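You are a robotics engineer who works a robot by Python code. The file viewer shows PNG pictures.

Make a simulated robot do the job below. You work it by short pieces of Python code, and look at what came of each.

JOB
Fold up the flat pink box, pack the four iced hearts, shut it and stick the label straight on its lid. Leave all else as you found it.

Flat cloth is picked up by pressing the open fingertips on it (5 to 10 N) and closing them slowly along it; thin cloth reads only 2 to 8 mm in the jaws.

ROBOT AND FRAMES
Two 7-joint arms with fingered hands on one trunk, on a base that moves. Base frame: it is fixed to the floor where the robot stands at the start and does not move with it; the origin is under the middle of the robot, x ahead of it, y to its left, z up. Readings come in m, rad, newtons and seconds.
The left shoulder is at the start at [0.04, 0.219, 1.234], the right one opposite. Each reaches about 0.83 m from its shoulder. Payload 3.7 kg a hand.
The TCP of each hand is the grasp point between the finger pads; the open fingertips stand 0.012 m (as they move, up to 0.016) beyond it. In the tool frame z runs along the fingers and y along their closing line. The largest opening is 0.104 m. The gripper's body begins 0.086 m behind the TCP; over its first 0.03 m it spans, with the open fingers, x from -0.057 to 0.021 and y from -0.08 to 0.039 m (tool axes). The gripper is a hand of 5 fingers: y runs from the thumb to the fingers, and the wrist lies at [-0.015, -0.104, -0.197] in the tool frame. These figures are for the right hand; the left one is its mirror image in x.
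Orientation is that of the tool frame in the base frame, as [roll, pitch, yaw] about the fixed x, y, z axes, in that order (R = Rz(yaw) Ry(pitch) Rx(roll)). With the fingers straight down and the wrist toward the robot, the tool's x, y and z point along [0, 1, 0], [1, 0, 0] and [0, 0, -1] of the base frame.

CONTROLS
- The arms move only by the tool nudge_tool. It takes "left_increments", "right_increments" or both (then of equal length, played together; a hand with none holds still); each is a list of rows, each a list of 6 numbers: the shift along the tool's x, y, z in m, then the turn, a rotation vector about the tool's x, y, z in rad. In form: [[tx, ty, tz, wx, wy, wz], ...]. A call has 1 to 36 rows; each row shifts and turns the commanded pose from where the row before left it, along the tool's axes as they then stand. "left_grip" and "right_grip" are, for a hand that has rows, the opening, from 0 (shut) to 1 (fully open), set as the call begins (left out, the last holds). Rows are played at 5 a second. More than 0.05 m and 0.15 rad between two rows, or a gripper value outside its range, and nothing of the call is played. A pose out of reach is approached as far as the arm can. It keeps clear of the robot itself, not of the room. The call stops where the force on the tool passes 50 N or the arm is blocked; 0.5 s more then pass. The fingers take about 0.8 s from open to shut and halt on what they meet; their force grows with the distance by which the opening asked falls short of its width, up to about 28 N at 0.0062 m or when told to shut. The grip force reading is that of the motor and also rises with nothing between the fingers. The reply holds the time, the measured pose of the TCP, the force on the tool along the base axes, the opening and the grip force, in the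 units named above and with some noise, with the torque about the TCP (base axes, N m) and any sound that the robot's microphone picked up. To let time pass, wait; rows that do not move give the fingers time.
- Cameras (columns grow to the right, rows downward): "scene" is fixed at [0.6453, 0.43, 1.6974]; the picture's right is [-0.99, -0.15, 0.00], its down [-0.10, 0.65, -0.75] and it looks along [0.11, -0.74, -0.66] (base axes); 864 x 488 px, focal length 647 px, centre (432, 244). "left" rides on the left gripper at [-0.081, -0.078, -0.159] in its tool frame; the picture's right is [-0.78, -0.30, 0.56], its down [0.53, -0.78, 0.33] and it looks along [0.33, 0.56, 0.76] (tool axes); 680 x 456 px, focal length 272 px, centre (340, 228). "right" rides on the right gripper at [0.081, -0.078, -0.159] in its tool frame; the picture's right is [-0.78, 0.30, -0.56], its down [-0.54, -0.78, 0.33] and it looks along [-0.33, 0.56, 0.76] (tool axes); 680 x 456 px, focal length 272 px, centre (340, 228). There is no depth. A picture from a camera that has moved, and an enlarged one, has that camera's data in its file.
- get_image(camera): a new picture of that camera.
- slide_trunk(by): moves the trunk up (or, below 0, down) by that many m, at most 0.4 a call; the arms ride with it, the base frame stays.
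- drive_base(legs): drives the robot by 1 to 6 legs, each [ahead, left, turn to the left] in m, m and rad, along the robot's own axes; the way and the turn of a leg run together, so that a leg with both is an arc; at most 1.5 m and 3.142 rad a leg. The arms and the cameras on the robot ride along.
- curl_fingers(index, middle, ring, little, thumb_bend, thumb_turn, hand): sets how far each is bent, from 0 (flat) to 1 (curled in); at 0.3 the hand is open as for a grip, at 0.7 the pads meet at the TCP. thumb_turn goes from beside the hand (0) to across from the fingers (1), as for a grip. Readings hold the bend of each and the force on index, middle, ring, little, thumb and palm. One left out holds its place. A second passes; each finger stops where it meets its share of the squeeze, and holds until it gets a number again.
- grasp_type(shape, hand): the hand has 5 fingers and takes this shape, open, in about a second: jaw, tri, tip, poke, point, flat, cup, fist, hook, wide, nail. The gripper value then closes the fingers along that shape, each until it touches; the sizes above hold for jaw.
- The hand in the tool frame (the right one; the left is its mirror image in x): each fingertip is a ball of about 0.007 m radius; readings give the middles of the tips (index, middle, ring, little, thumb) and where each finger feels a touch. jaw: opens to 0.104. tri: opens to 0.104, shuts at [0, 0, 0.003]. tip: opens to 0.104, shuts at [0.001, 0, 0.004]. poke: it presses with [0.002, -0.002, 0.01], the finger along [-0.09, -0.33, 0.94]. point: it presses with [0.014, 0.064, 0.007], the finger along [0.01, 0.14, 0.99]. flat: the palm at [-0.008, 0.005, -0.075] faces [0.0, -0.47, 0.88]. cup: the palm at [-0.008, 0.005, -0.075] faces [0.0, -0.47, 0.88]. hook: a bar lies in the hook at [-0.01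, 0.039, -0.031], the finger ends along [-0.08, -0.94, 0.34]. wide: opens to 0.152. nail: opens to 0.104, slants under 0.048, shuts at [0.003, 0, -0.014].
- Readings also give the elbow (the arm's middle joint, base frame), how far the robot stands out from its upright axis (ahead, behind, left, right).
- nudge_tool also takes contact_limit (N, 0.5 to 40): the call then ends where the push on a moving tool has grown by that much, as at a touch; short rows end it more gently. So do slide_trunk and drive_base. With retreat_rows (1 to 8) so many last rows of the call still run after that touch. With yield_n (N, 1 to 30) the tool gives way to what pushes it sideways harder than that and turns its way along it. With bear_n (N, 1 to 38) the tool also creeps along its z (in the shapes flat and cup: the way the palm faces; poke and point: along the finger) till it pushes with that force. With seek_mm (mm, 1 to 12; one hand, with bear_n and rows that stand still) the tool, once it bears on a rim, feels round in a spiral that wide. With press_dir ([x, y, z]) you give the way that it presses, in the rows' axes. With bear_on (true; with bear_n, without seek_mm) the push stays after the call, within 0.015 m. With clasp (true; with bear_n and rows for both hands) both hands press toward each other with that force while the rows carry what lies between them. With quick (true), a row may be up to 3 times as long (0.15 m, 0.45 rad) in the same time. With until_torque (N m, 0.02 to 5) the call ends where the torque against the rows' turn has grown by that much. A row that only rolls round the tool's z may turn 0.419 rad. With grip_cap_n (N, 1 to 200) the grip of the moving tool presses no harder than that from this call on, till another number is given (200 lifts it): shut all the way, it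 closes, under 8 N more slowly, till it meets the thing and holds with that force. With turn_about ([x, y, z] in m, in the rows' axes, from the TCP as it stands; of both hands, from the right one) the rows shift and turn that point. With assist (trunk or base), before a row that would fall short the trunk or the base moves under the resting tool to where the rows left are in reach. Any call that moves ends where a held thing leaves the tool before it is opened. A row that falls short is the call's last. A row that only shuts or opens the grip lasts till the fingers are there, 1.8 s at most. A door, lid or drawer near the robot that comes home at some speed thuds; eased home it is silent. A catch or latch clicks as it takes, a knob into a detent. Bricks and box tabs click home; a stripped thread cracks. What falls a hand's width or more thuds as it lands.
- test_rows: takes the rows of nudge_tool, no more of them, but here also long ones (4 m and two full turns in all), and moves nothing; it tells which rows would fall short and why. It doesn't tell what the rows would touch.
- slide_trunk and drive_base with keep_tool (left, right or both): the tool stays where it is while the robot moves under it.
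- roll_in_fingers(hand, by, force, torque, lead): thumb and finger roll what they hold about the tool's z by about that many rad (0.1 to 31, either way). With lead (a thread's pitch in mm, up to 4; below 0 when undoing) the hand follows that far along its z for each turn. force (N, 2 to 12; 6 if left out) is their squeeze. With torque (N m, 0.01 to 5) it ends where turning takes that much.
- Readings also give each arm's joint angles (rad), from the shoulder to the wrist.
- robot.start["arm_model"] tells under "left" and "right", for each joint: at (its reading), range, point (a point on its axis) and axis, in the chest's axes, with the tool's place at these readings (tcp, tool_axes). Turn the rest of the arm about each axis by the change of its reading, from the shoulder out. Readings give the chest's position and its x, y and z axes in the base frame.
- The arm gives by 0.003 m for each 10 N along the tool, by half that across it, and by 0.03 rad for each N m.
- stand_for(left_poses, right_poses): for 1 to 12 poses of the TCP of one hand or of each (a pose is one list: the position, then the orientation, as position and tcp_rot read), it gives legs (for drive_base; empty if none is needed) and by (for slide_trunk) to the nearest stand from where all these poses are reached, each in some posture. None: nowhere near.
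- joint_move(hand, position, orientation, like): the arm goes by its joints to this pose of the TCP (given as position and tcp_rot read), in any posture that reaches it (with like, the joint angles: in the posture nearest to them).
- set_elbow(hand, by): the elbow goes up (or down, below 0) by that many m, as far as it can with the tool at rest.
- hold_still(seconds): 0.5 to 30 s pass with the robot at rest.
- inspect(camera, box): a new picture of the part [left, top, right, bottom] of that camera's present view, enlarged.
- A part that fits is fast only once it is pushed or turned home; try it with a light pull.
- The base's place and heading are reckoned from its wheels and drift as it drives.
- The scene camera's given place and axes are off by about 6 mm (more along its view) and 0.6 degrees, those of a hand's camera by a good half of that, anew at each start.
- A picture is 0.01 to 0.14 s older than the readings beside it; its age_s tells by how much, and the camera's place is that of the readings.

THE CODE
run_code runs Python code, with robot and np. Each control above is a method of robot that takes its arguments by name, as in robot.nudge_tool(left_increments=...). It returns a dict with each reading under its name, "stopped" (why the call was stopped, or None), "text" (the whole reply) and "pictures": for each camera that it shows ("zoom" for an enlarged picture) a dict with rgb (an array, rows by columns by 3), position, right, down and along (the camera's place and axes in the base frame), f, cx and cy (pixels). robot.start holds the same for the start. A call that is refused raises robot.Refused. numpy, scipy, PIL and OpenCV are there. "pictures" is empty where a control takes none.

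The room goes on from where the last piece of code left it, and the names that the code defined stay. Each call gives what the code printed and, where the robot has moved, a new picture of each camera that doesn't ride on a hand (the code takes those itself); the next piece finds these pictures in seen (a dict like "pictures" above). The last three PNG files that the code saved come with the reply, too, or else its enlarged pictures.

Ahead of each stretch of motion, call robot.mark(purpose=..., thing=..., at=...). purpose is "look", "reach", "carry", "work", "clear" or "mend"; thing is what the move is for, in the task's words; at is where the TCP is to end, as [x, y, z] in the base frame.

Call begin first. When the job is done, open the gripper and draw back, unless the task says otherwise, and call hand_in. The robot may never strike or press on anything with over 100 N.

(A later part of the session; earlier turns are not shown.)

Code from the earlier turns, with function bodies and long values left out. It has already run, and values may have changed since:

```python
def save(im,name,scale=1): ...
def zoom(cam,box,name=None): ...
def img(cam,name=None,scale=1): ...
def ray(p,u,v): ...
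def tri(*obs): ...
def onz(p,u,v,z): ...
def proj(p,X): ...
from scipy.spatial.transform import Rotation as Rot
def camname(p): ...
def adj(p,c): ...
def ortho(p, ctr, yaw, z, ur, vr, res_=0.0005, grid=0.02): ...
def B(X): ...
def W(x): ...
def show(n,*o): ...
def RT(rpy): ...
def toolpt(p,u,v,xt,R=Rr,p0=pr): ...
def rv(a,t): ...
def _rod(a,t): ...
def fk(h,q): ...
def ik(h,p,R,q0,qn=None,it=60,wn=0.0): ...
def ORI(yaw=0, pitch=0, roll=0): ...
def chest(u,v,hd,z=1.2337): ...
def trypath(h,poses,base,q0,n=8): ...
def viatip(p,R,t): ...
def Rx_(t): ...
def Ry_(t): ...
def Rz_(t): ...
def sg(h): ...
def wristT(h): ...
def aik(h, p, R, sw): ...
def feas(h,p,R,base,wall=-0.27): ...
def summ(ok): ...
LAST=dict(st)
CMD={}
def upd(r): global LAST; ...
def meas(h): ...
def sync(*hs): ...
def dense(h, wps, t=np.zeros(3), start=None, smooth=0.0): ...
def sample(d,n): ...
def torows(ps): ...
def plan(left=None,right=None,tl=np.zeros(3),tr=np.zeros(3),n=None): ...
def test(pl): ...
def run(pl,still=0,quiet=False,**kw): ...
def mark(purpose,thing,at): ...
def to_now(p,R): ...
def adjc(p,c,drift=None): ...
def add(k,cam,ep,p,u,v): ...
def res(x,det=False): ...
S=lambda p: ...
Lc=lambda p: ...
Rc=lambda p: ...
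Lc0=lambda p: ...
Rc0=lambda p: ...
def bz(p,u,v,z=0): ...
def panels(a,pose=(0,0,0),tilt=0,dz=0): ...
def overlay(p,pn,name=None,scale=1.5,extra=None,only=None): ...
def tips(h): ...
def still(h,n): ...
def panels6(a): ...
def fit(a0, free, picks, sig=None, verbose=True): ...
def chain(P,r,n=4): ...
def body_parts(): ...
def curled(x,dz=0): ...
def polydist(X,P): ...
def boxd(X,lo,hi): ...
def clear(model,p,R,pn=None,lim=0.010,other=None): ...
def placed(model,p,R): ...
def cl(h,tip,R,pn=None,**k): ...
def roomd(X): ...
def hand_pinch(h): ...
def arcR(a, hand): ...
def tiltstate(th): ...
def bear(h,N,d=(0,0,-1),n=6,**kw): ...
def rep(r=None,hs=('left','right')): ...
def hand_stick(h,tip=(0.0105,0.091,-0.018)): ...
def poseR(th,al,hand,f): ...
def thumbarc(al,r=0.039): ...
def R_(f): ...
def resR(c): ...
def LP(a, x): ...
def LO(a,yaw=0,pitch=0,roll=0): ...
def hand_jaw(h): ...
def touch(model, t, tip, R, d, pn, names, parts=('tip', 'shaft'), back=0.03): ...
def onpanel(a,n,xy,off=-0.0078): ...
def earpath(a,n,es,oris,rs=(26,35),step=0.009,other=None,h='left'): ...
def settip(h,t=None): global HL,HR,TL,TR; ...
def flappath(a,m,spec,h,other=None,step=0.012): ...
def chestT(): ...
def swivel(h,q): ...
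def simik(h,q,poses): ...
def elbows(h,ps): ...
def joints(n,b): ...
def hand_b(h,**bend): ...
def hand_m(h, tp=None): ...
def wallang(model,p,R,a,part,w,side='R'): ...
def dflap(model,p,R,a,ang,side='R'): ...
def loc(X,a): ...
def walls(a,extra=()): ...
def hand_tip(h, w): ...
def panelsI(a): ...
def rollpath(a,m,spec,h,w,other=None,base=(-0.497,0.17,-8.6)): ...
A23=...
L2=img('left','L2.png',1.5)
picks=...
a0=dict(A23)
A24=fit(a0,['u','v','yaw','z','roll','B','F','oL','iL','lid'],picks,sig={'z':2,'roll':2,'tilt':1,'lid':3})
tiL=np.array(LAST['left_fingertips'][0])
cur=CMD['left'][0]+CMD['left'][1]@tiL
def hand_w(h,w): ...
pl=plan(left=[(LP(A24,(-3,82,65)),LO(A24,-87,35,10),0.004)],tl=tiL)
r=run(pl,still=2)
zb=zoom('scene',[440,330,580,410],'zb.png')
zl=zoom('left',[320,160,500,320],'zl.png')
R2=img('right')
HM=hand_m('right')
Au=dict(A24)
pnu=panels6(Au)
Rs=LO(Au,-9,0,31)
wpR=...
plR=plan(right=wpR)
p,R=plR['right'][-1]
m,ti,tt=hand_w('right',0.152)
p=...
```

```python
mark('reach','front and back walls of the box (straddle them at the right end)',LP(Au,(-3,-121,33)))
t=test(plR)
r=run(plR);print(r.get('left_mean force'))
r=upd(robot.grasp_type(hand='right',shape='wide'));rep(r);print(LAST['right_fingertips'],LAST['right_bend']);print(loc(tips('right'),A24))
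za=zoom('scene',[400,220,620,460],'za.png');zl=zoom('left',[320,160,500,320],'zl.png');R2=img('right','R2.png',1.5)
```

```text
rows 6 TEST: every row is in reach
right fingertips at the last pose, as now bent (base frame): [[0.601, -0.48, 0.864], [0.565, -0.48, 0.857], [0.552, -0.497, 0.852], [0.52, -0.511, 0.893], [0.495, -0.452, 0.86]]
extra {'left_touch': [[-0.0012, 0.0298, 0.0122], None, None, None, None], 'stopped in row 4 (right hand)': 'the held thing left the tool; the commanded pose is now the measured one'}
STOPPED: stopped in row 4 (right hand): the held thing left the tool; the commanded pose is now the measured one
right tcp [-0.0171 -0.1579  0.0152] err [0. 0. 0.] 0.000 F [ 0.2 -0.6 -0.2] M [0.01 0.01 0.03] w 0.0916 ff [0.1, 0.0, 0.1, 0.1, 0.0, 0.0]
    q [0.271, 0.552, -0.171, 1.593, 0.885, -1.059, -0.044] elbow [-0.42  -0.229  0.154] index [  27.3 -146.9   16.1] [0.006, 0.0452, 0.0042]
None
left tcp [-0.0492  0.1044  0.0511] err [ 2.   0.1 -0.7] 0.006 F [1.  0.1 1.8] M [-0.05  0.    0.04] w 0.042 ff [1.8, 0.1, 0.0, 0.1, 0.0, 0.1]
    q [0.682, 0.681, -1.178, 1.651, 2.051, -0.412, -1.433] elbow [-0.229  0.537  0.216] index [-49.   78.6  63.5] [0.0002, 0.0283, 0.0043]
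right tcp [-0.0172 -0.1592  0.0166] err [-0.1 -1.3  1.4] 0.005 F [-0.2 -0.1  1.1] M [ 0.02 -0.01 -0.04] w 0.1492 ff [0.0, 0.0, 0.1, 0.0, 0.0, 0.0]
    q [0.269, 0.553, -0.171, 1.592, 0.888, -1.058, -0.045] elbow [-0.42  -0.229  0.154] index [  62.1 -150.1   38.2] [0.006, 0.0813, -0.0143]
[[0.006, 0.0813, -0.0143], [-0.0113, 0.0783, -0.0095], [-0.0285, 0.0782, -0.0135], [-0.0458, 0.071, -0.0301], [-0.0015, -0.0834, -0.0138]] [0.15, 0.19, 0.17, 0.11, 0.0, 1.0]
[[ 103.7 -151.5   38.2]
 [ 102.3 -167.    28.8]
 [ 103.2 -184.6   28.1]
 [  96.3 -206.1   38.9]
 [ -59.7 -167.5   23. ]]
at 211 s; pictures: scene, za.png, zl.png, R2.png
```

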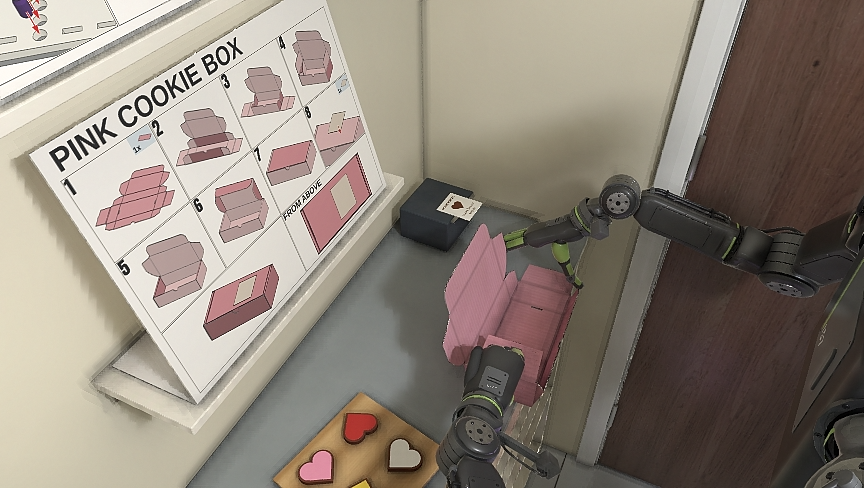

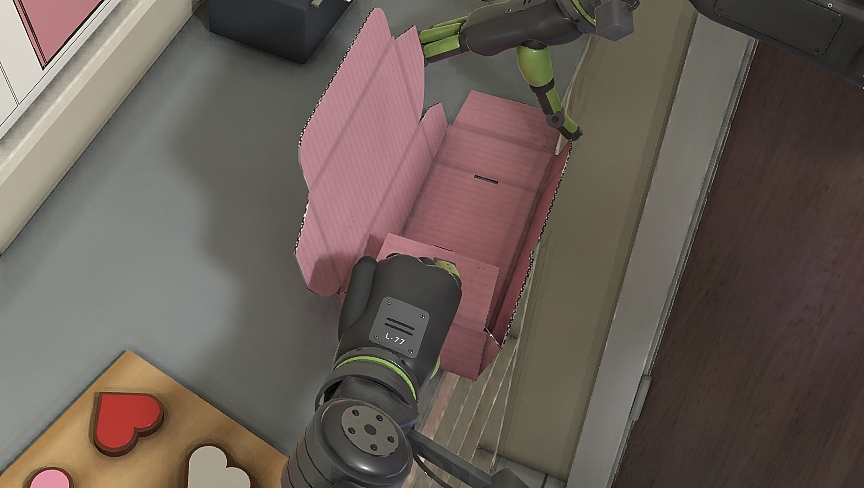

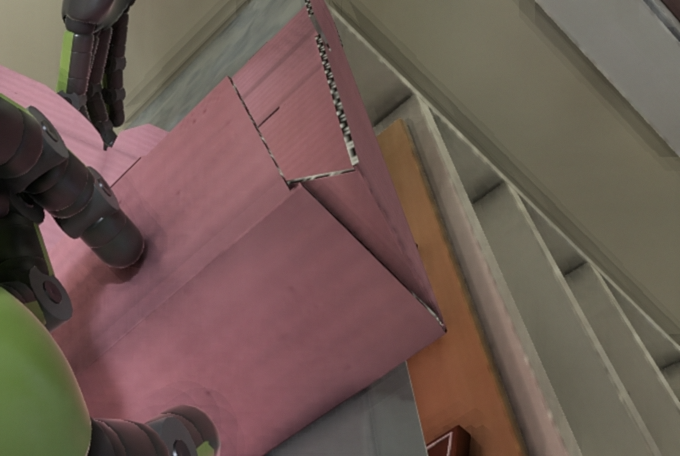

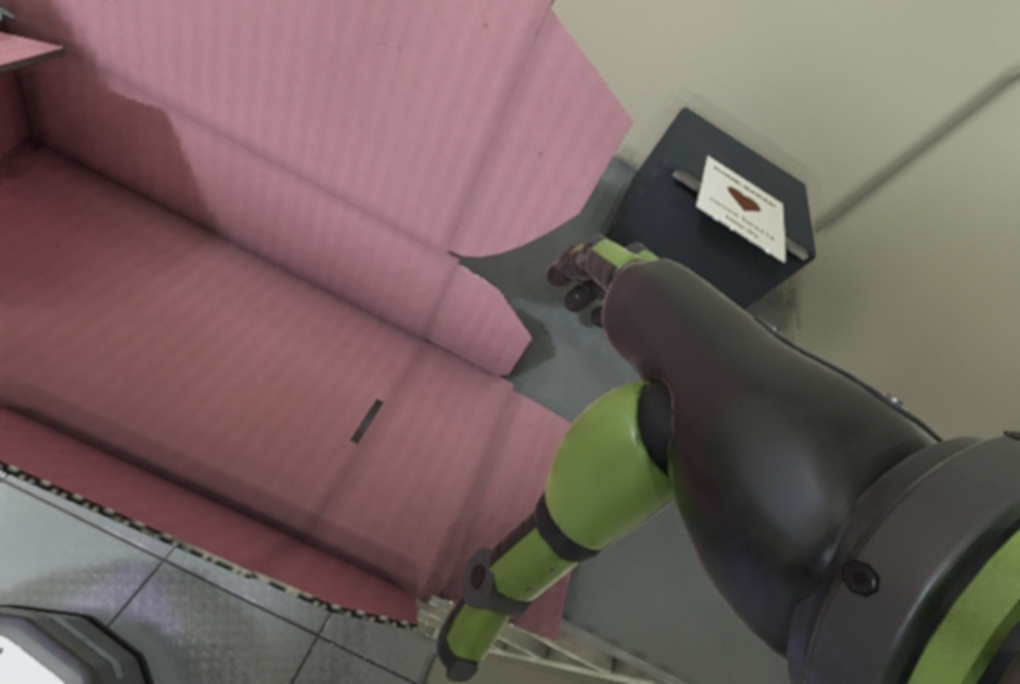

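```python
HM=hand_m('right');TT=np.array(LAST['right_fingertips'])
wpR=[(LP(Au,(4,-166,26)),LO(Au,-3,2,22),0.016),(LP(Au,(-3,-148,31)),LO(Au,-7,0,28),0.016),(LP(Au,(-3,-122,31)),Rs,0.012)]
plR=plan(right=wpR);bad=False
for p,R in plR['right']:
    c=clear(HM,p,R,pnu,0.008);print(loc(p,Au),c);bad|=':-' in c
print(loc(p+TT@R.T,Au));elbows('right',plR['right']);t=test(plR)
if not bad and 'every row' in t['text']:
    r=run(plR,still=1);print(r.get('right_touch'),loc(tips('right'),A24))
    zc=zoom('scene',[480,230,600,298],'zc.png');zl=zoom('left',[320,130,500,320],'zl.png');R2=img('right','R2.png',1.5)
```

```text
[  24.2 -156.6   15.2] thumb-eFR:8
[  14.4 -161.2   20.4] 
[   4.5 -165.8   25.7] 
[  -0.5 -154.4   29.2] 
[  -3.  -142.9   31. ] 
[  -3.  -132.5   31. ] middle-eBR:5
[  -3. -122.   31.] middle-eBR:2 thumb-eFR:6 index-eBR:6
[[  77.  -136.9   46.3]
 [  72.1 -148.6   33.3]
 [  69.3 -165.2   27.9]
 [  58.6 -187.2   33.2]
 [ -86.7 -117.2   42.1]]
right elbow v min -0.231 max -0.210, wrist v min -0.252; last q [ 0.14  0.5  -0.06  1.72  0.92 -1.1   0.24] swivel 28
rows 6 TEST: every row is in reach
right fingertips at the last pose, as now bent (base frame): [[0.633, -0.451, 0.869], [0.626, -0.461, 0.856], [0.619, -0.477, 0.85], [0.603, -0.496, 0.856], [0.481, -0.39, 0.865]]
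extra {'left_touch': [[-0.0031, 0.0309, 0.0121], None, None, None, None]}
right tcp [-0.0457 -0.1251  0.0318] err [-0.2 -0.8  0.8] 0.005 F [ 0.1 -0.1 -0.4] M [-0.02  0.    0.01] w 0.1518 ff [0.0, 0.1, 0.0, 0.1, 0.1, 0.1]
    q [0.136, 0.503, -0.058, 1.737, 0.913, -1.098, 0.255] elbow [-0.454 -0.212  0.138] index [  34.8 -137.5   47. ] [0.0061, 0.0814, -0.0142]
None [[  76.8 -138.    47. ]
 [  76.6 -151.4   37.3]
 [  73.4 -168.4   32.3]
 [  61.7 -190.9   39.5]
 [ -88.1 -117.3   44.9]]
at 212 s; pictures: scene, zc.png, zl.png, R2.png
```

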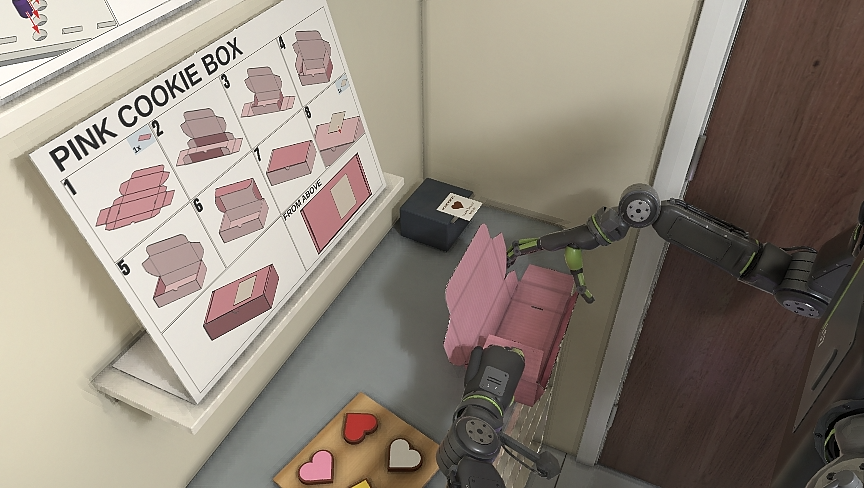

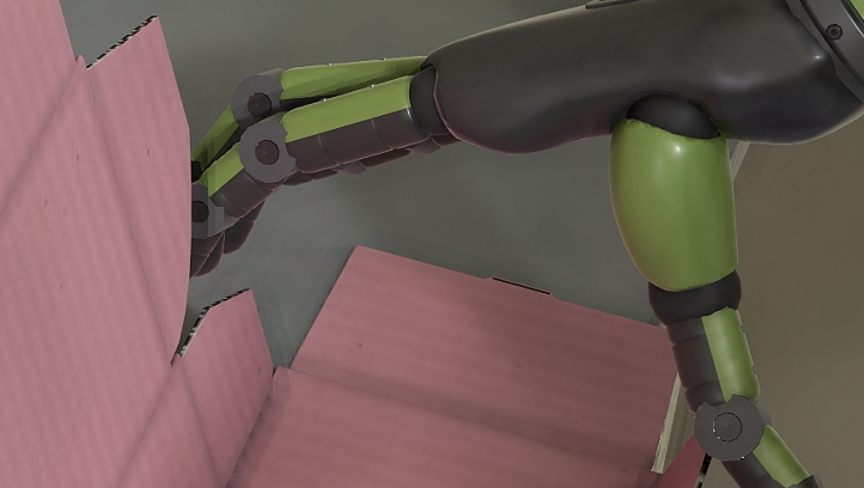

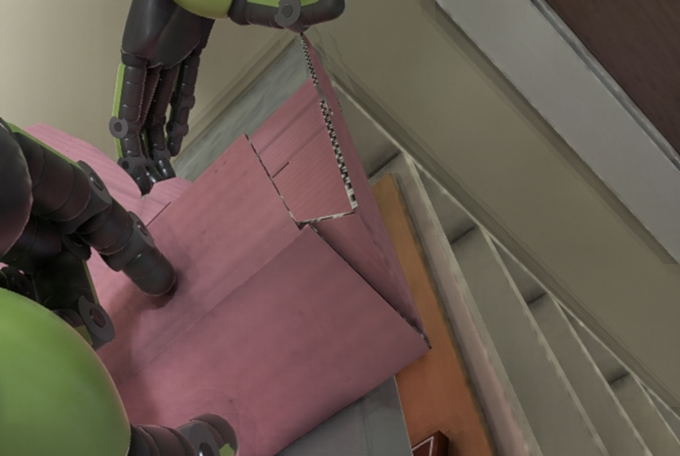

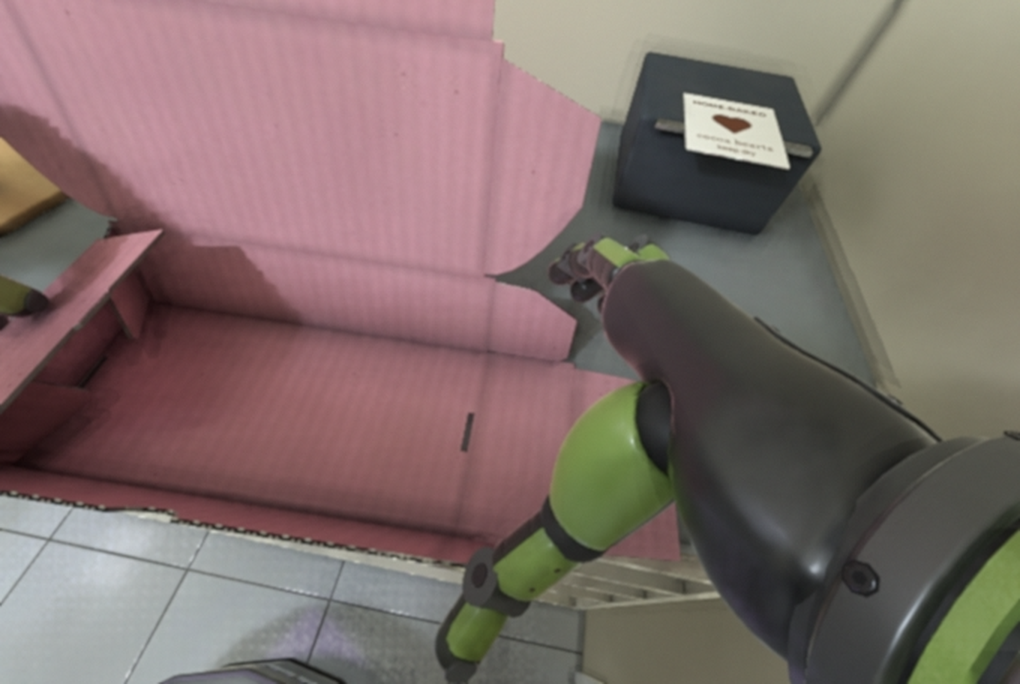

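```python
mark('work','front and back walls of the box (squeeze them upright)',LP(Au,(-1,-120,39)))
for w,xyz in ((0.132,(-1,-120,33.5)),(0.119,(-1,-120,37)),(0.108,(-1,-120,39))):
    r=run(plan(right=[(LP(Au,xyz),Rs,0.01)],n=1),quiet=True,right_grip=w/0.152)
    print(w,r.get('stopped'),LAST['right_gripper_width'],LAST['right_finger forces'],r.get('right_touch'),LAST['left_finger forces'],loc(tips('right'),A24)[[0,1,4]].tolist())
    if r.get('stopped') or max(LAST['right_finger forces'])>4: break
zb=zoom('scene',[440,330,580,410],'zb.png');zl=zoom('left',[320,130,500,320],'zl.png');R2=img('right','R2.png',1.5);zc=zoom('scene',[480,230,600,298])
```

```text
extra {'left_touch': [[-0.0027, 0.0309, 0.0116], None, None, None, None], 'right_touch': [None, None, None, None, [-0.0016, -0.0612, -0.0136]]}
0.132 None 0.1457 [0.0, 0.1, 0.0, 0.0, 0.5, 0.1] [None, None, None, None, [-0.0016, -0.0612, -0.0136]] [1.6, 0.0, 0.0, 0.0, 0.1, 0.0] [[74.0, -132.4, 46.7], [72.2, -147.5, 38.0], [-78.4, -113.2, 43.2]]
extra {'left_touch': [[-0.0038, 0.0306, 0.0127], None, None, None, None], 'right_touch': [[0.006, 0.0656, -0.0006], None, None, None, [0.0005, -0.0631, -0.007]], 'stopped in row 1 (right hand)': 'the held thing left the tool; the commanded pose is now the measured one'}
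0.119 stopped in row 1 (right hand): the held thing left the tool; the commanded pose is now the measured one 0.1268 [1.6, 0.2, 0.0, 0.1, 0.8, 0.0] [[0.006, 0.0656, -0.0006], None, None, None, [0.0005, -0.0631, -0.007]] [1.9, 0.0, 0.0, 0.0, 0.0, 0.0] [[69.0, -129.7, 46.3], [66.0, -142.9, 36.5], [-72.6, -111.7, 44.0]]
at 216 s; pictures: scene, zb.png, zl.png, R2.png
```

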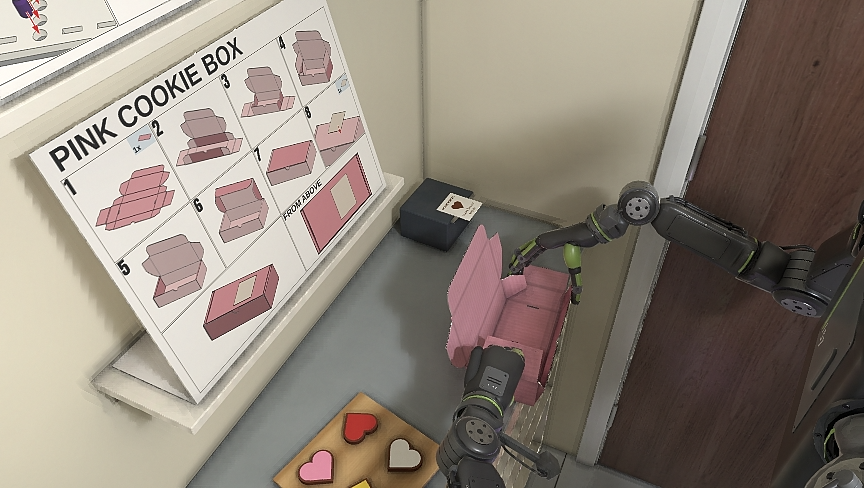

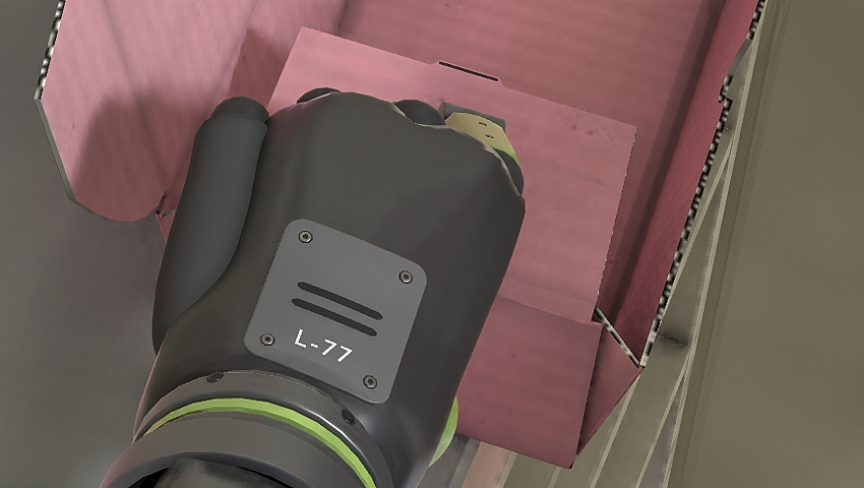

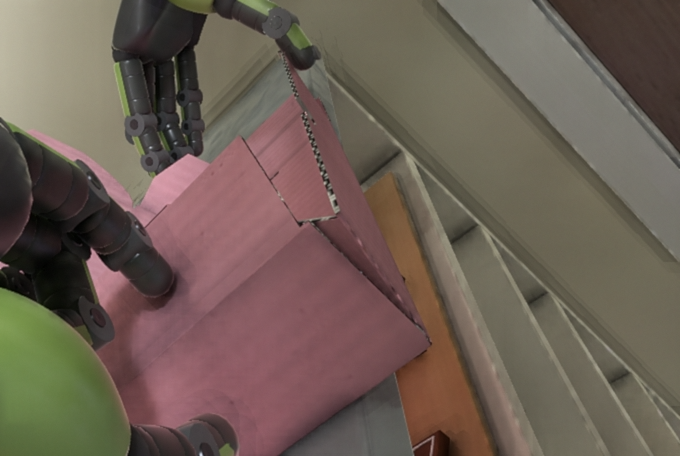

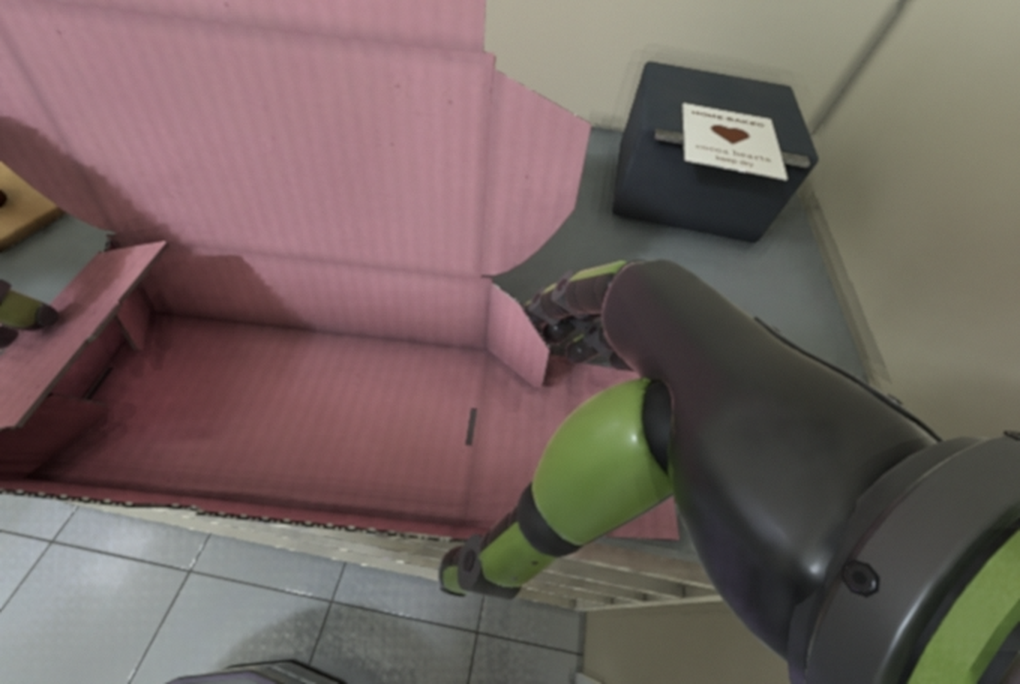

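```python
r=upd(robot.hold_still(seconds=0.5));rep(r);print(LAST['right_fingertips'],LAST['right_bend'],r.get('right_touch'),r.get('left_mean force'),r.get('right_mean force'))
zb=zoom('scene',[440,330,580,410],'zb.png');zl=zoom('left',[320,130,500,320]);zr=zoom('right',[0,130,200,340],'zr.png');zc=zoom('scene',[480,230,600,298+14],'zc.png');R2=img('right')
```

```text
left tcp [-0.0504  0.104   0.0529] err [ 0.8 -0.3  1.1] 0.006 F [-0.   0.4  1.7] M [-0.06  0.01  0.03] w 0.0413 ff [1.7, 0.0, 0.1, 0.0, 0.0, 0.0]
    q [0.682, 0.684, -1.178, 1.655, 2.051, -0.412, -1.431] elbow [-0.233  0.54   0.217] index [-50.1  78.2  65.3] [0.0002, 0.0283, 0.0043]
right tcp [-0.0432 -0.1217  0.0387] err [ 0.6  1.6 -1. ] 0.005 F [ 0.2 -0.4 -0.5] M [0.04 0.01 0.  ] w 0.1114 ff [0.6, 0.0, 0.0, 0.0, 0.2, 0.1]
    q [0.148, 0.503, -0.059, 1.745, 0.908, -1.112, 0.271] elbow [-0.45  -0.214  0.135] index [  17.4 -123.1   40. ] [0.0062, 0.0603, 0.0021]
[[0.0062, 0.0603, 0.0021], [-0.011, 0.0618, 0.0032], [-0.0261, 0.0557, -0.0003], [-0.0433, 0.0543, -0.0186], [0.0008, -0.0636, -0.0011]] [0.31, 0.29, 0.33, 0.35, 0.38, 0.97] [[0.0104, 0.0536, -0.0048], None, None, None, None] [0.75, 1.16, 1.55] [-0.33, -0.61, -0.16]
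at 217 s; pictures: scene, zb.png, zr.png, zc.png
```

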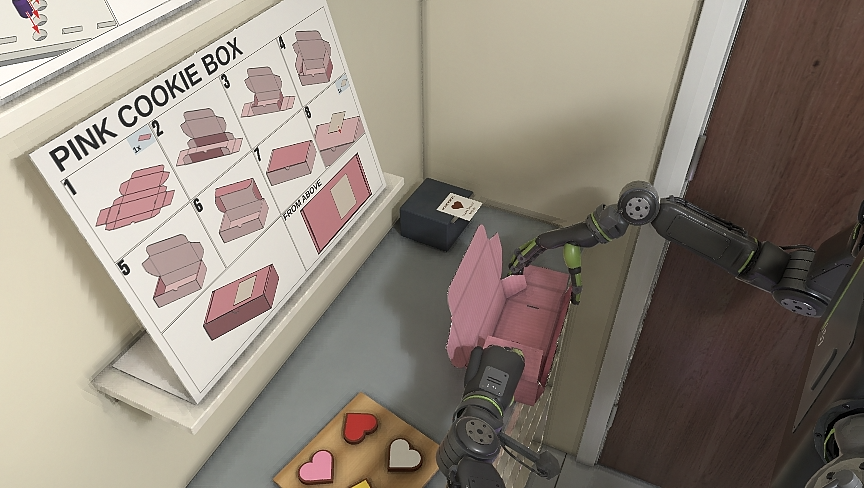

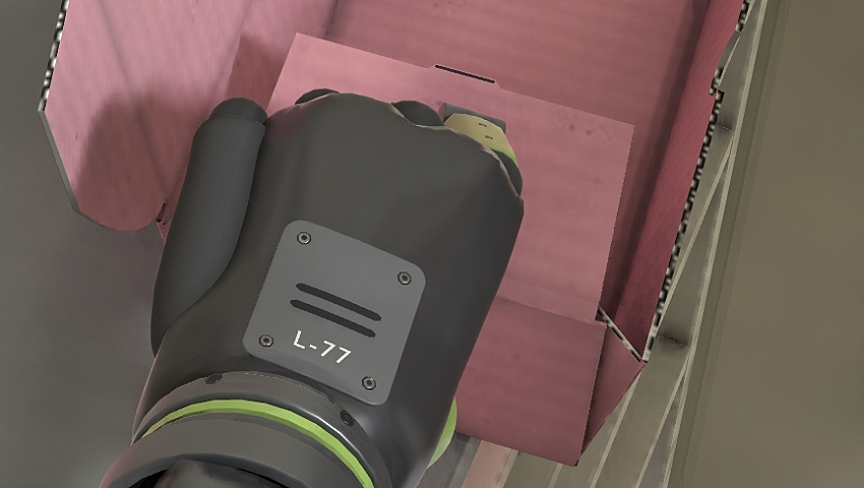

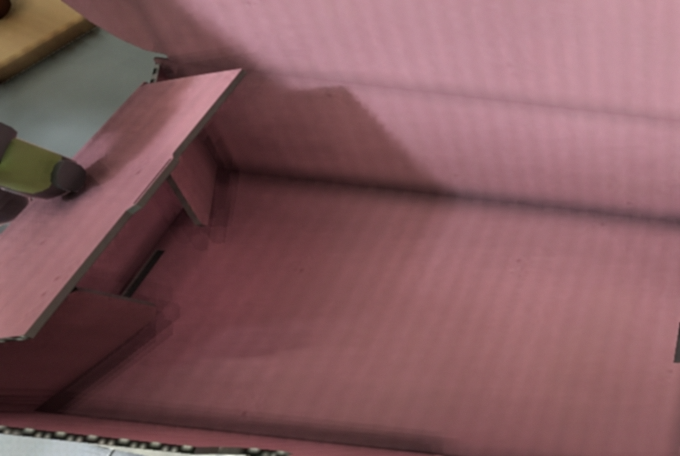

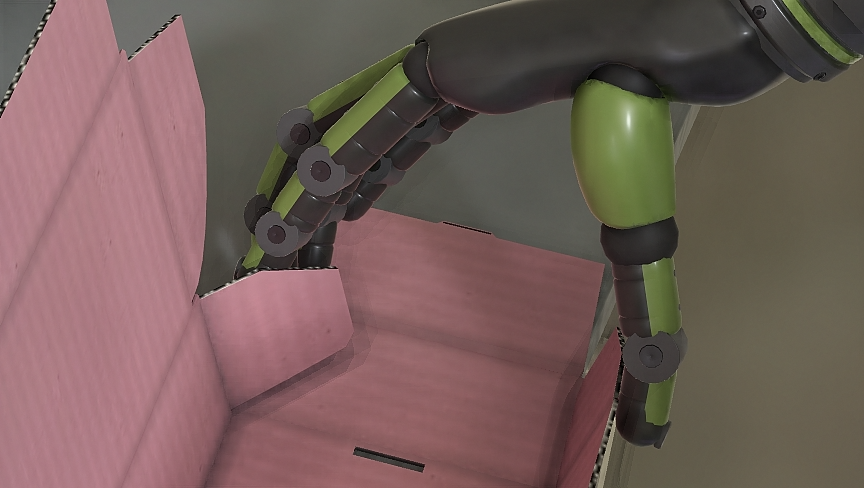

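```python
picks=[(S(zb),1.0,[('iL',3,634,125),('iL',2,297,32),('oL',3,604,325),('oL',0,577,466),('F',(103.5,50.5),644,360),('dL',5,41,107),('B',(103.5,50.5),158,222)]),
       (S(zc),1.0,[('eBR',3,338,268),('eBR',4,259,269),('B',(-103.5,50.5),198,297),('B',(-103.5,0),231,412),('eFR',3,620,327),('iR',3,604,264),('base',(0,-101.3),389,459),('dR',5,180,15)]),
       (Rc(zr),1.0,[('iL',2,242,70),('iL',3,25,338),('B',(103.5,50.5),160,58),('B',(103.5,0),236,172),('eBL',2,200,226),('eFL',2,160,308),('base',(11,101.3),160,252)])]
a0=dict(A24);a0.update(oL=100,iL=55,eFL=125,eBL=125,eBR=45)
A25=fit(a0,['u','v','yaw','z','roll','B','F','oL','iL','lid','eBR','eFR','eFL','eBL'],picks,sig={'z':1,'roll':1,'tilt':1,'lid':3})
overlay(S(zc),panels6(A25),'o1.png',1.0);overlay(Rc(zr),panels6(A25),'o3.png',1.5,extra=tips('left'))
print(loc(tips('right'),A25),loc(tips('left'),A25))
```

```text
resid mm B (103.5, 0) [-6.1  0.3]
  resid mm base (11, 101.3) [3.  0.3]
fit {'u': '-44.5±0.3', 'v': '-1.7±0.5', 'yaw': '4.8±0.1', 'z': '-0.4±0.5', 'roll': '-0.3±0.2', 'B': '73.0±0.7', 'F': '75.0±1.1', 'oL': '100.0±1.0', 'iL': '60.8±1.8', 'lid': '2.1±1.2', 'eBR': '44.9±2.1', 'eFR': '1.5±1.5', 'eFL': '128.7±1.7', 'eBL': '122.6±1.2'} rms 0.99
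[[  51.6 -126.    40. ]
 [  50.1 -140.2   30.2]
 [  41.  -153.4   25.5]
 [  34.6 -176.7   32.3]
 [ -70.9 -106.2   40.1]] [[  1.1  80.2  65.3]
 [  5.  136.1  89.6]
 [ 20.  144.4  98.7]
 [ 31.  148.3 105.2]
 [  6.1 128.   34.2]]
at 217 s; pictures: o1.png, o3.png
```

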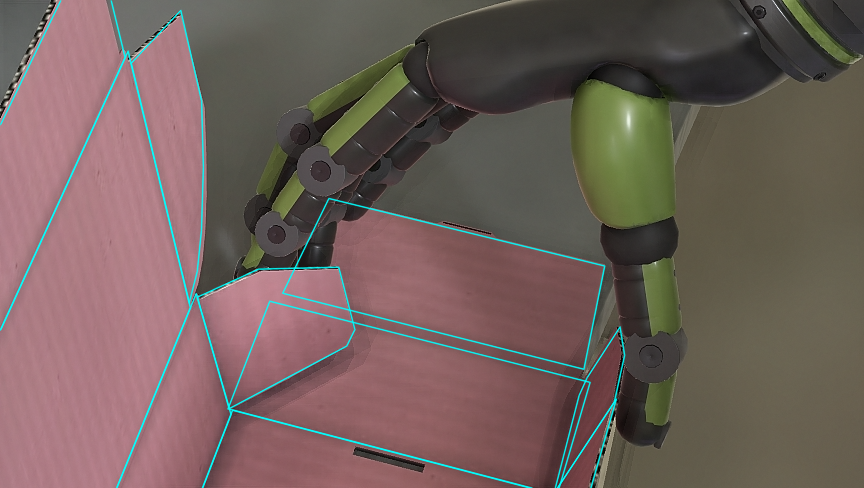

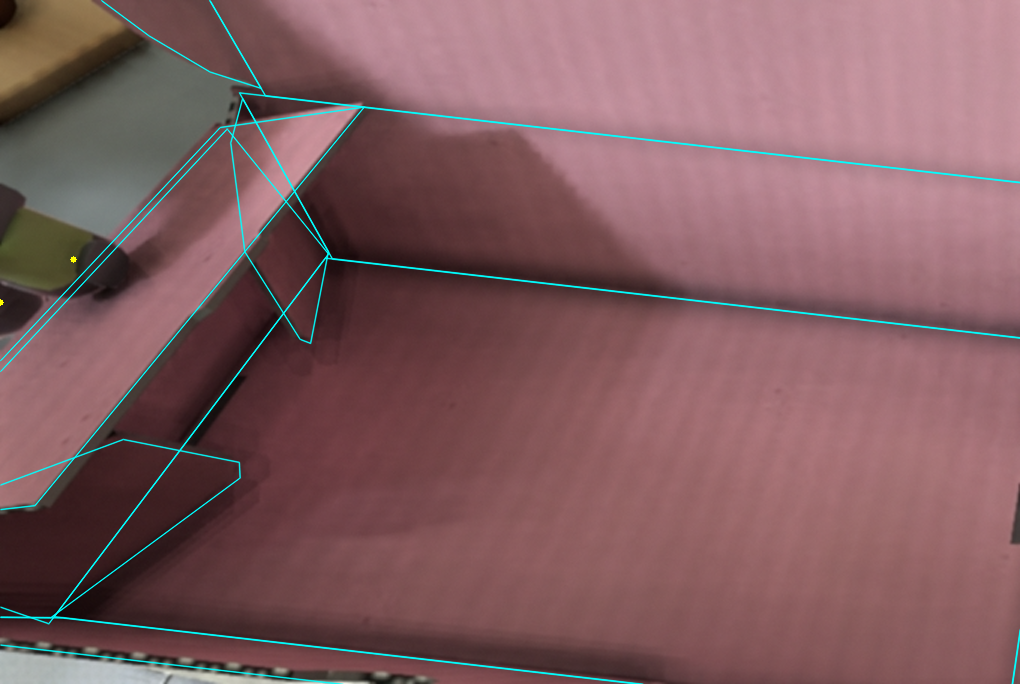

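```python
def hand_w(h,w):
    b=np.interp(w,[0,0.104,0.152],[0.7,0.3,0.12]);bt=np.interp(w,[0,0.104,0.152],[0.7,0.3,0.06]);m=hand_b(h,index=b,middle=np.interp(w,[0,0.104,0.152],[0.7,0.3,0.16]),ring=b,little=b,thumb=bt);return m,m['index'][-1,:3].copy(),m['thumb'][-1,:3].copy()
Au=dict(A25);Au.update(z=0,roll=0,tilt=0)
for yw,ro,vv,zz in ((-6,45,-109,34),(-4,42,-110,34),(-6,48,-108,35)):
    m,ti,tt=hand_w('right',0.112);R=LO(Au,yw,0,ro);tip=LP(Au,(60,vv,zz));p=tip-R@ti
    b=dict(Au);b.update(B=87,F=87,eBR=30,eFR=10,oL=90)
    print(yw,ro,'tcp',loc(p,Au),'thumb',loc(p+R@tt,Au),clear(m,p,R,panels6(b),0.008));elbows('right',plan(right=[(p,R)])['right'])
    m,ti,tt=hand_w('right',0.14);b=dict(Au);b.update(eBR=25)
    print('   open',loc(p+R@ti,Au),loc(p+R@tt,Au),clear(m,p,R,panels6(b),0.008))
print(loc(meas('right')[0],Au))
```

```text
-6 45 tcp [  -3.1 -107.5   29.7] thumb [ -67.1 -100.2   29.1] thumb-eFR:-2 index-eBR:-1 index-B:2 index-dR:3 thumb-F:4 ring-oR:4 little-oR:5 ring-table:5 little-iR:5 little-table:6 middle-eBR:7
right elbow v min -0.211 max -0.205, wrist v min -0.257; last q [ 0.2   0.47 -0.03  1.51  1.26 -1.1   0.  ] swivel 25
   open [  73.1 -114.8   41.8] [ -83.  -104.    34.5] thumb-eFR:-1 index-eBR:0 index-dR:2 index-B:7 thumb-F:7
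-4 42 tcp [  -3.1 -110.9   29.9] thumb [ -67.3 -105.9   29.3] thumb-eFR:-1 index-eBR:-0 index-B:2 index-dR:2 ring-oR:6 thumb-F:6 ring-table:6 little-iR:7 little-oR:8 middle-eBR:8
right elbow v min -0.213 max -0.211, wrist v min -0.257; last q [ 0.22  0.49 -0.06  1.51  1.25 -1.12 -0.01] swivel 27
   open [  73.3 -114.9   42. ] [ -83.  -110.    35.1] thumb-eFR:-0 index-dR:1 index-eBR:1 index-B:7
-6 48 tcp [  -3.1 -106.3   30.4] thumb [-67.  -98.9  29.9] thumb-eFR:-2 index-eBR:-2 index-B:1 index-dR:3 little-oR:3 thumb-F:3 ring-oR:4 little-iR:5 little-table:5 ring-table:5 middle-eBR:6
right elbow v min -0.211 max -0.203, wrist v min -0.262; last q [ 0.2   0.46 -0.02  1.48  1.32 -1.11 -0.02] swivel 25
   open [  73.1 -114.2   42.5] [ -83. -103.   35.] thumb-eFR:-1 index-eBR:0 index-dR:1 index-B:6 thumb-F:7
[  -8.7 -119.7   38.7]
at 217 s; pictures: none, as the robot has not moved
```

```python
Rs=LO(Au,-6,0,45);sync('right')
mark('mend','front and back walls of the box (straddle their corners)',LP(Au,(-2.5,-109,30)))
plR=plan(right=[(LP(Au,(-4,-121,34)),LO(Au,-8,0,39),0.004),(LP(Au,(-2.5,-109,29.5)),Rs,0.005)])
t=test(plR)
r=run(plR,still=1,right_grip=0.98);print(r.get('right_touch'),loc(tips('right'),Au))
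zr=zoom('right',[150,100,450,420],'zr.png');zc=zoom('scene',[480,230,600,312],'zc.png');zl=zoom('left',[320,130,500,320],'zl.png')
```

```text
rows 6 TEST: every row is in reach
right fingertips at the last pose, as now bent (base frame): [[0.63, -0.42, 0.854], [0.627, -0.431, 0.841], [0.618, -0.442, 0.832], [0.609, -0.464, 0.833], [0.51, -0.387, 0.851]]
extra {'left_touch': [[-0.003, 0.0309, 0.0122], None, None, None, None], 'right_touch': [None, None, None, None, [-0.0038, -0.0566, -0.0265]]}
right tcp [-0.0383 -0.1123  0.0289] err [-0.3 -1.7 -0.6] 0.004 F [-0.  -1.4  1.4] M [-0.02  0.11  0.05] w 0.1486 ff [0.0, 0.1, 0.0, 0.0, 2.4, 0.0]
    q [0.197, 0.471, -0.019, 1.515, 1.257, -1.112, 0.003] elbow [-0.434 -0.203  0.135] index [  43.4 -119.1   42.1] [0.0058, 0.0818, -0.0128]
[None, None, None, None, [-0.0038, -0.0566, -0.0265]] [[  77.8 -124.3   42.1]
 [  76.3 -135.2   29.9]
 [  74.9 -149.4   19.6]
 [  67.9 -176.2   24.6]
 [ -86.2 -111.1   39.1]]
at 218 s; pictures: scene, zr.png, zc.png, zl.png
```

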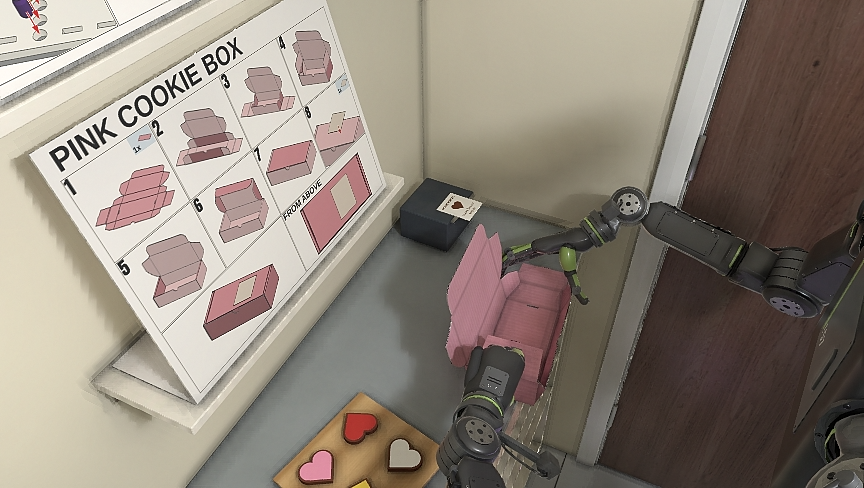

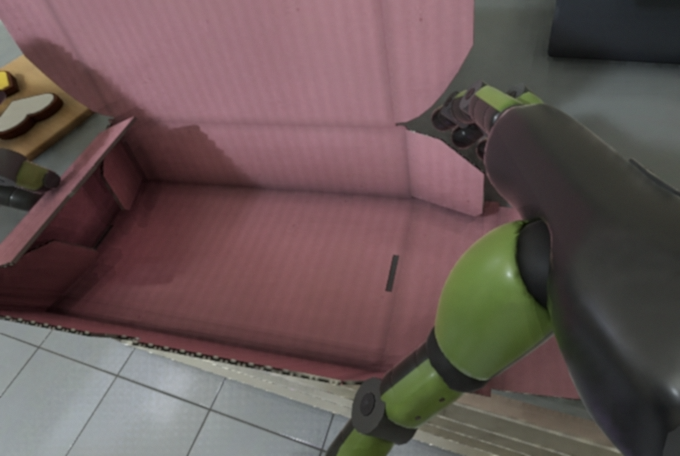

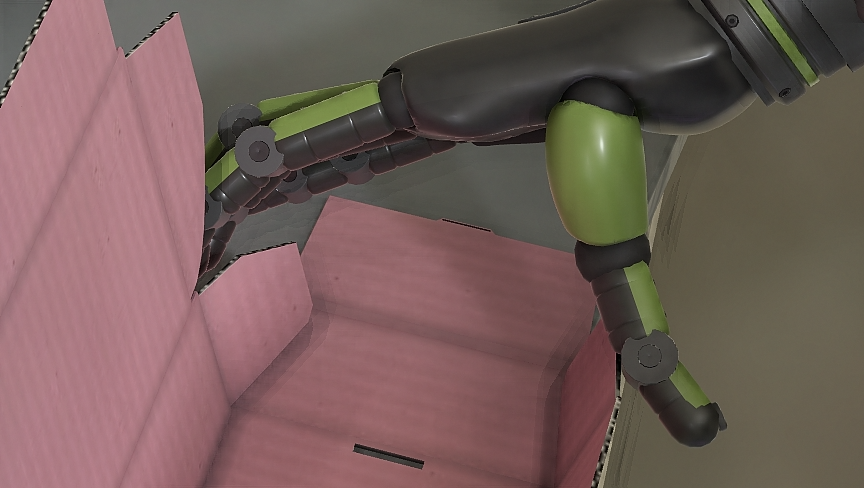

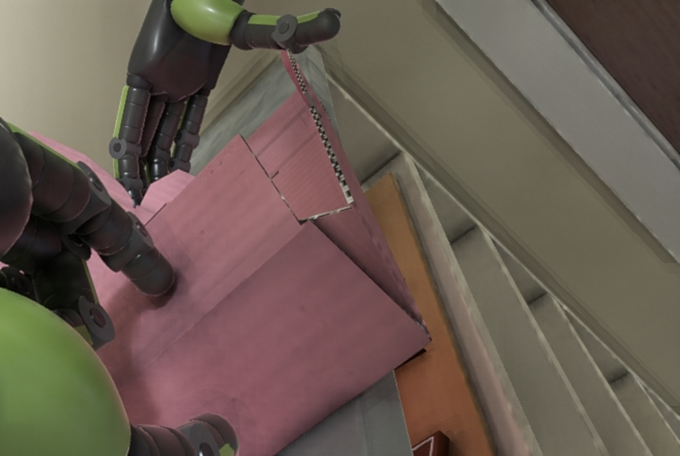

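```python
ax=Rz_(np.radians(Au['yaw']))@np.array([0,1.,0])
Rs2=Rot.from_rotvec(ax*np.radians(4)).as_matrix()@Rs
cur=CMD['left'][0]+CMD['left'][1]@tiL;print(loc(cur,Au))
mark('work','front and back walls of the box (squeeze them upright)',LP(Au,(0,-108,35)))
pl=plan(left=[(cur+Rz_(np.radians(Au['yaw']))@np.array([-0.002,0.009,0.001]),None,0.002)],right=[(LP(Au,(-1.5,-108.5,33.5)),Rot.from_rotvec(ax*np.radians(2.5)).as_matrix()@Rs,0.003),(LP(Au,(0,-108,35)),Rs2,0.001)],tl=tiL,n=5)
r=run(pl,still=4,right_grip=0.80);print(r.get('right_touch'),r.get('left_mean force'),loc(tips('right'),Au))
zr=zoom('right',[0,100,400,400],'zr.png');zc=zoom('scene',[480,230,600,312],'zc.png');zl=zoom('left',[320,130,500,320],'zl.png');zb=zoom('scene',[440,330,580,410])
```

```text
[-1.2 81.7 65. ]
extra {'left_mean force': [0.02, 1.0, 1.46], 'left_touch': [[-0.003, 0.0286, 0.0125], None, None, None, None], 'right_mean force': [-0.78, -1.46, 1.1], 'right_touch': [[0.0071, 0.0551, 0.0015], None, None, None, None]}
left tcp [-0.0535  0.1135  0.0535] err [0.5 0.4 0.7] 0.006 F [-0.5  0.6  1.7] M [-0.06 -0.05 -0.03] w 0.0417 ff [1.4, 0.1, 0.0, 0.0, 0.0, 0.0]
    q [0.667, 0.709, -1.162, 1.676, 2.058, -0.421, -1.44] elbow [-0.238  0.546  0.216] index [-53.5  89.1  65. ] [-0.0001, 0.0267, 0.0042]
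right tcp [-0.0346 -0.1119  0.0335] err [ 0.9 -2.5 -1.5] 0.007 F [ 1.2 -1.2  0.6] M [-0.   -0.02 -0.08] w 0.1153 ff [1.5, 0.0, 0.0, 0.0, 0.2, 0.0]
    q [0.237, 0.485, -0.049, 1.511, 1.223, -1.161, 0.093] elbow [-0.427 -0.209  0.144] index [  25.2 -108.6   32.6] [0.0056, 0.0596, 0.0013]
[[0.0071, 0.0551, 0.0015], None, None, None, None] [0.02, 1.0, 1.46] [[  60.5 -112.3   32.6]
 [  59.9 -124.2   21.1]
 [  57.1 -135.6   10.9]
 [  49.8 -160.7   12.7]
 [ -55.  -104.    36.7]]
at 221 s; pictures: scene, zr.png, zc.png, zl.png
```

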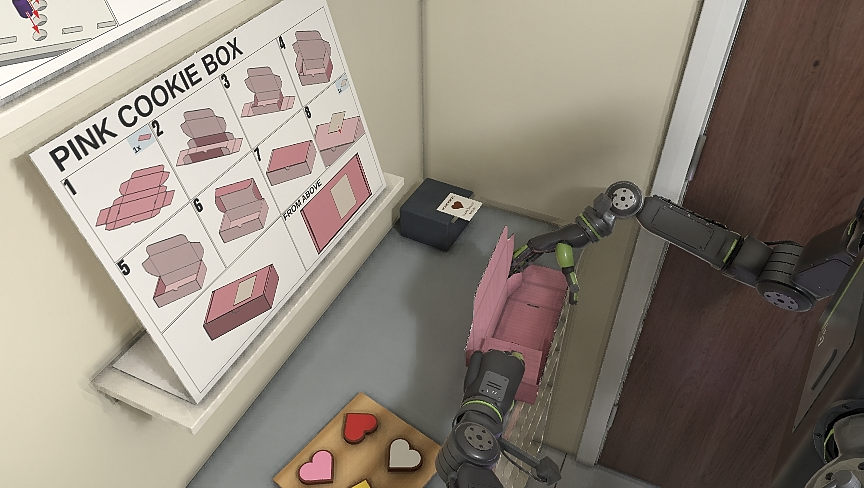

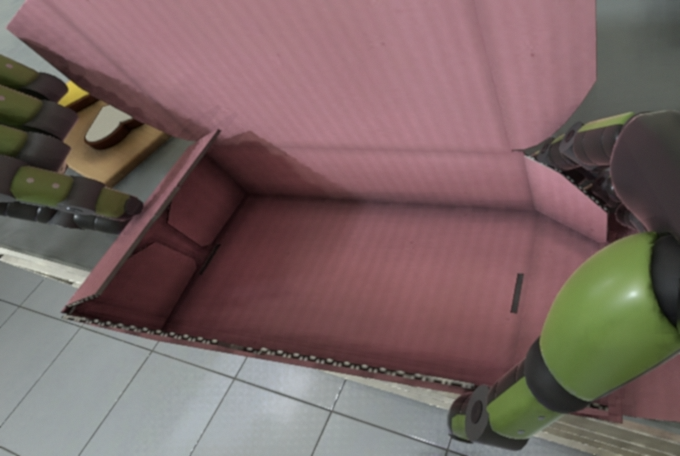

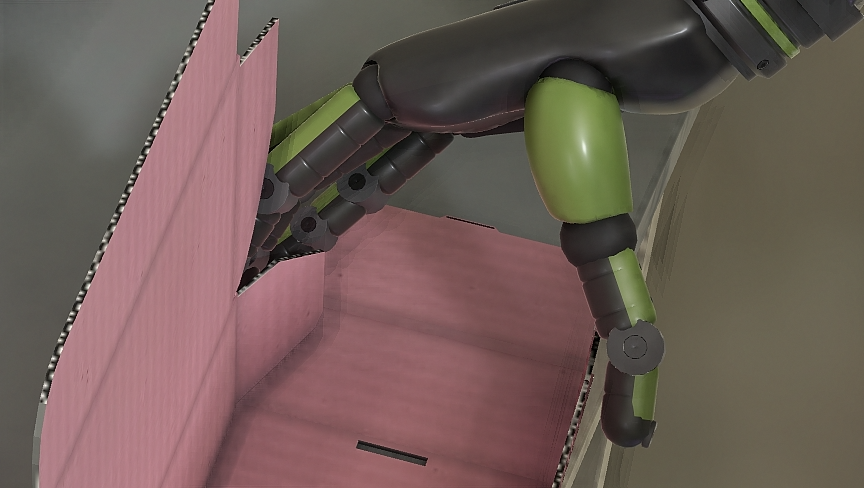

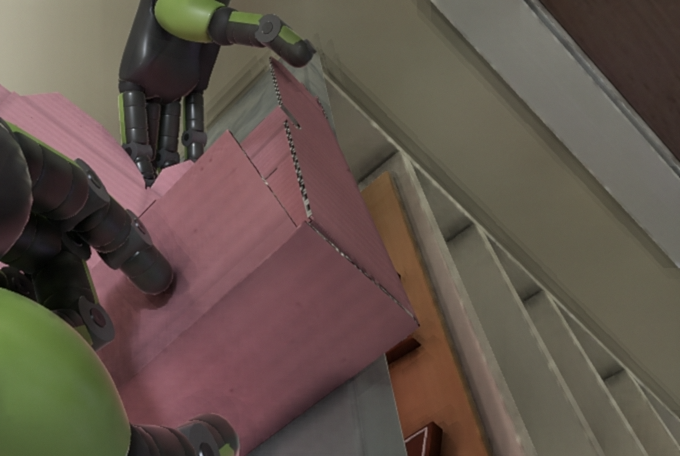

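```python
zb=zoom('scene',[440,330,580,410],'zb.png');zc=zoom('scene',[480,230,600,312]);zl=zoom('left',[320,130,500,320]);zr=zoom('right',[20,150,200,330],'zr.png');zc2=zoom('scene',[510,255,600,320],'zc.png')
```

```text
at 221 s; pictures: zb.png, zr.png, zc.png
```

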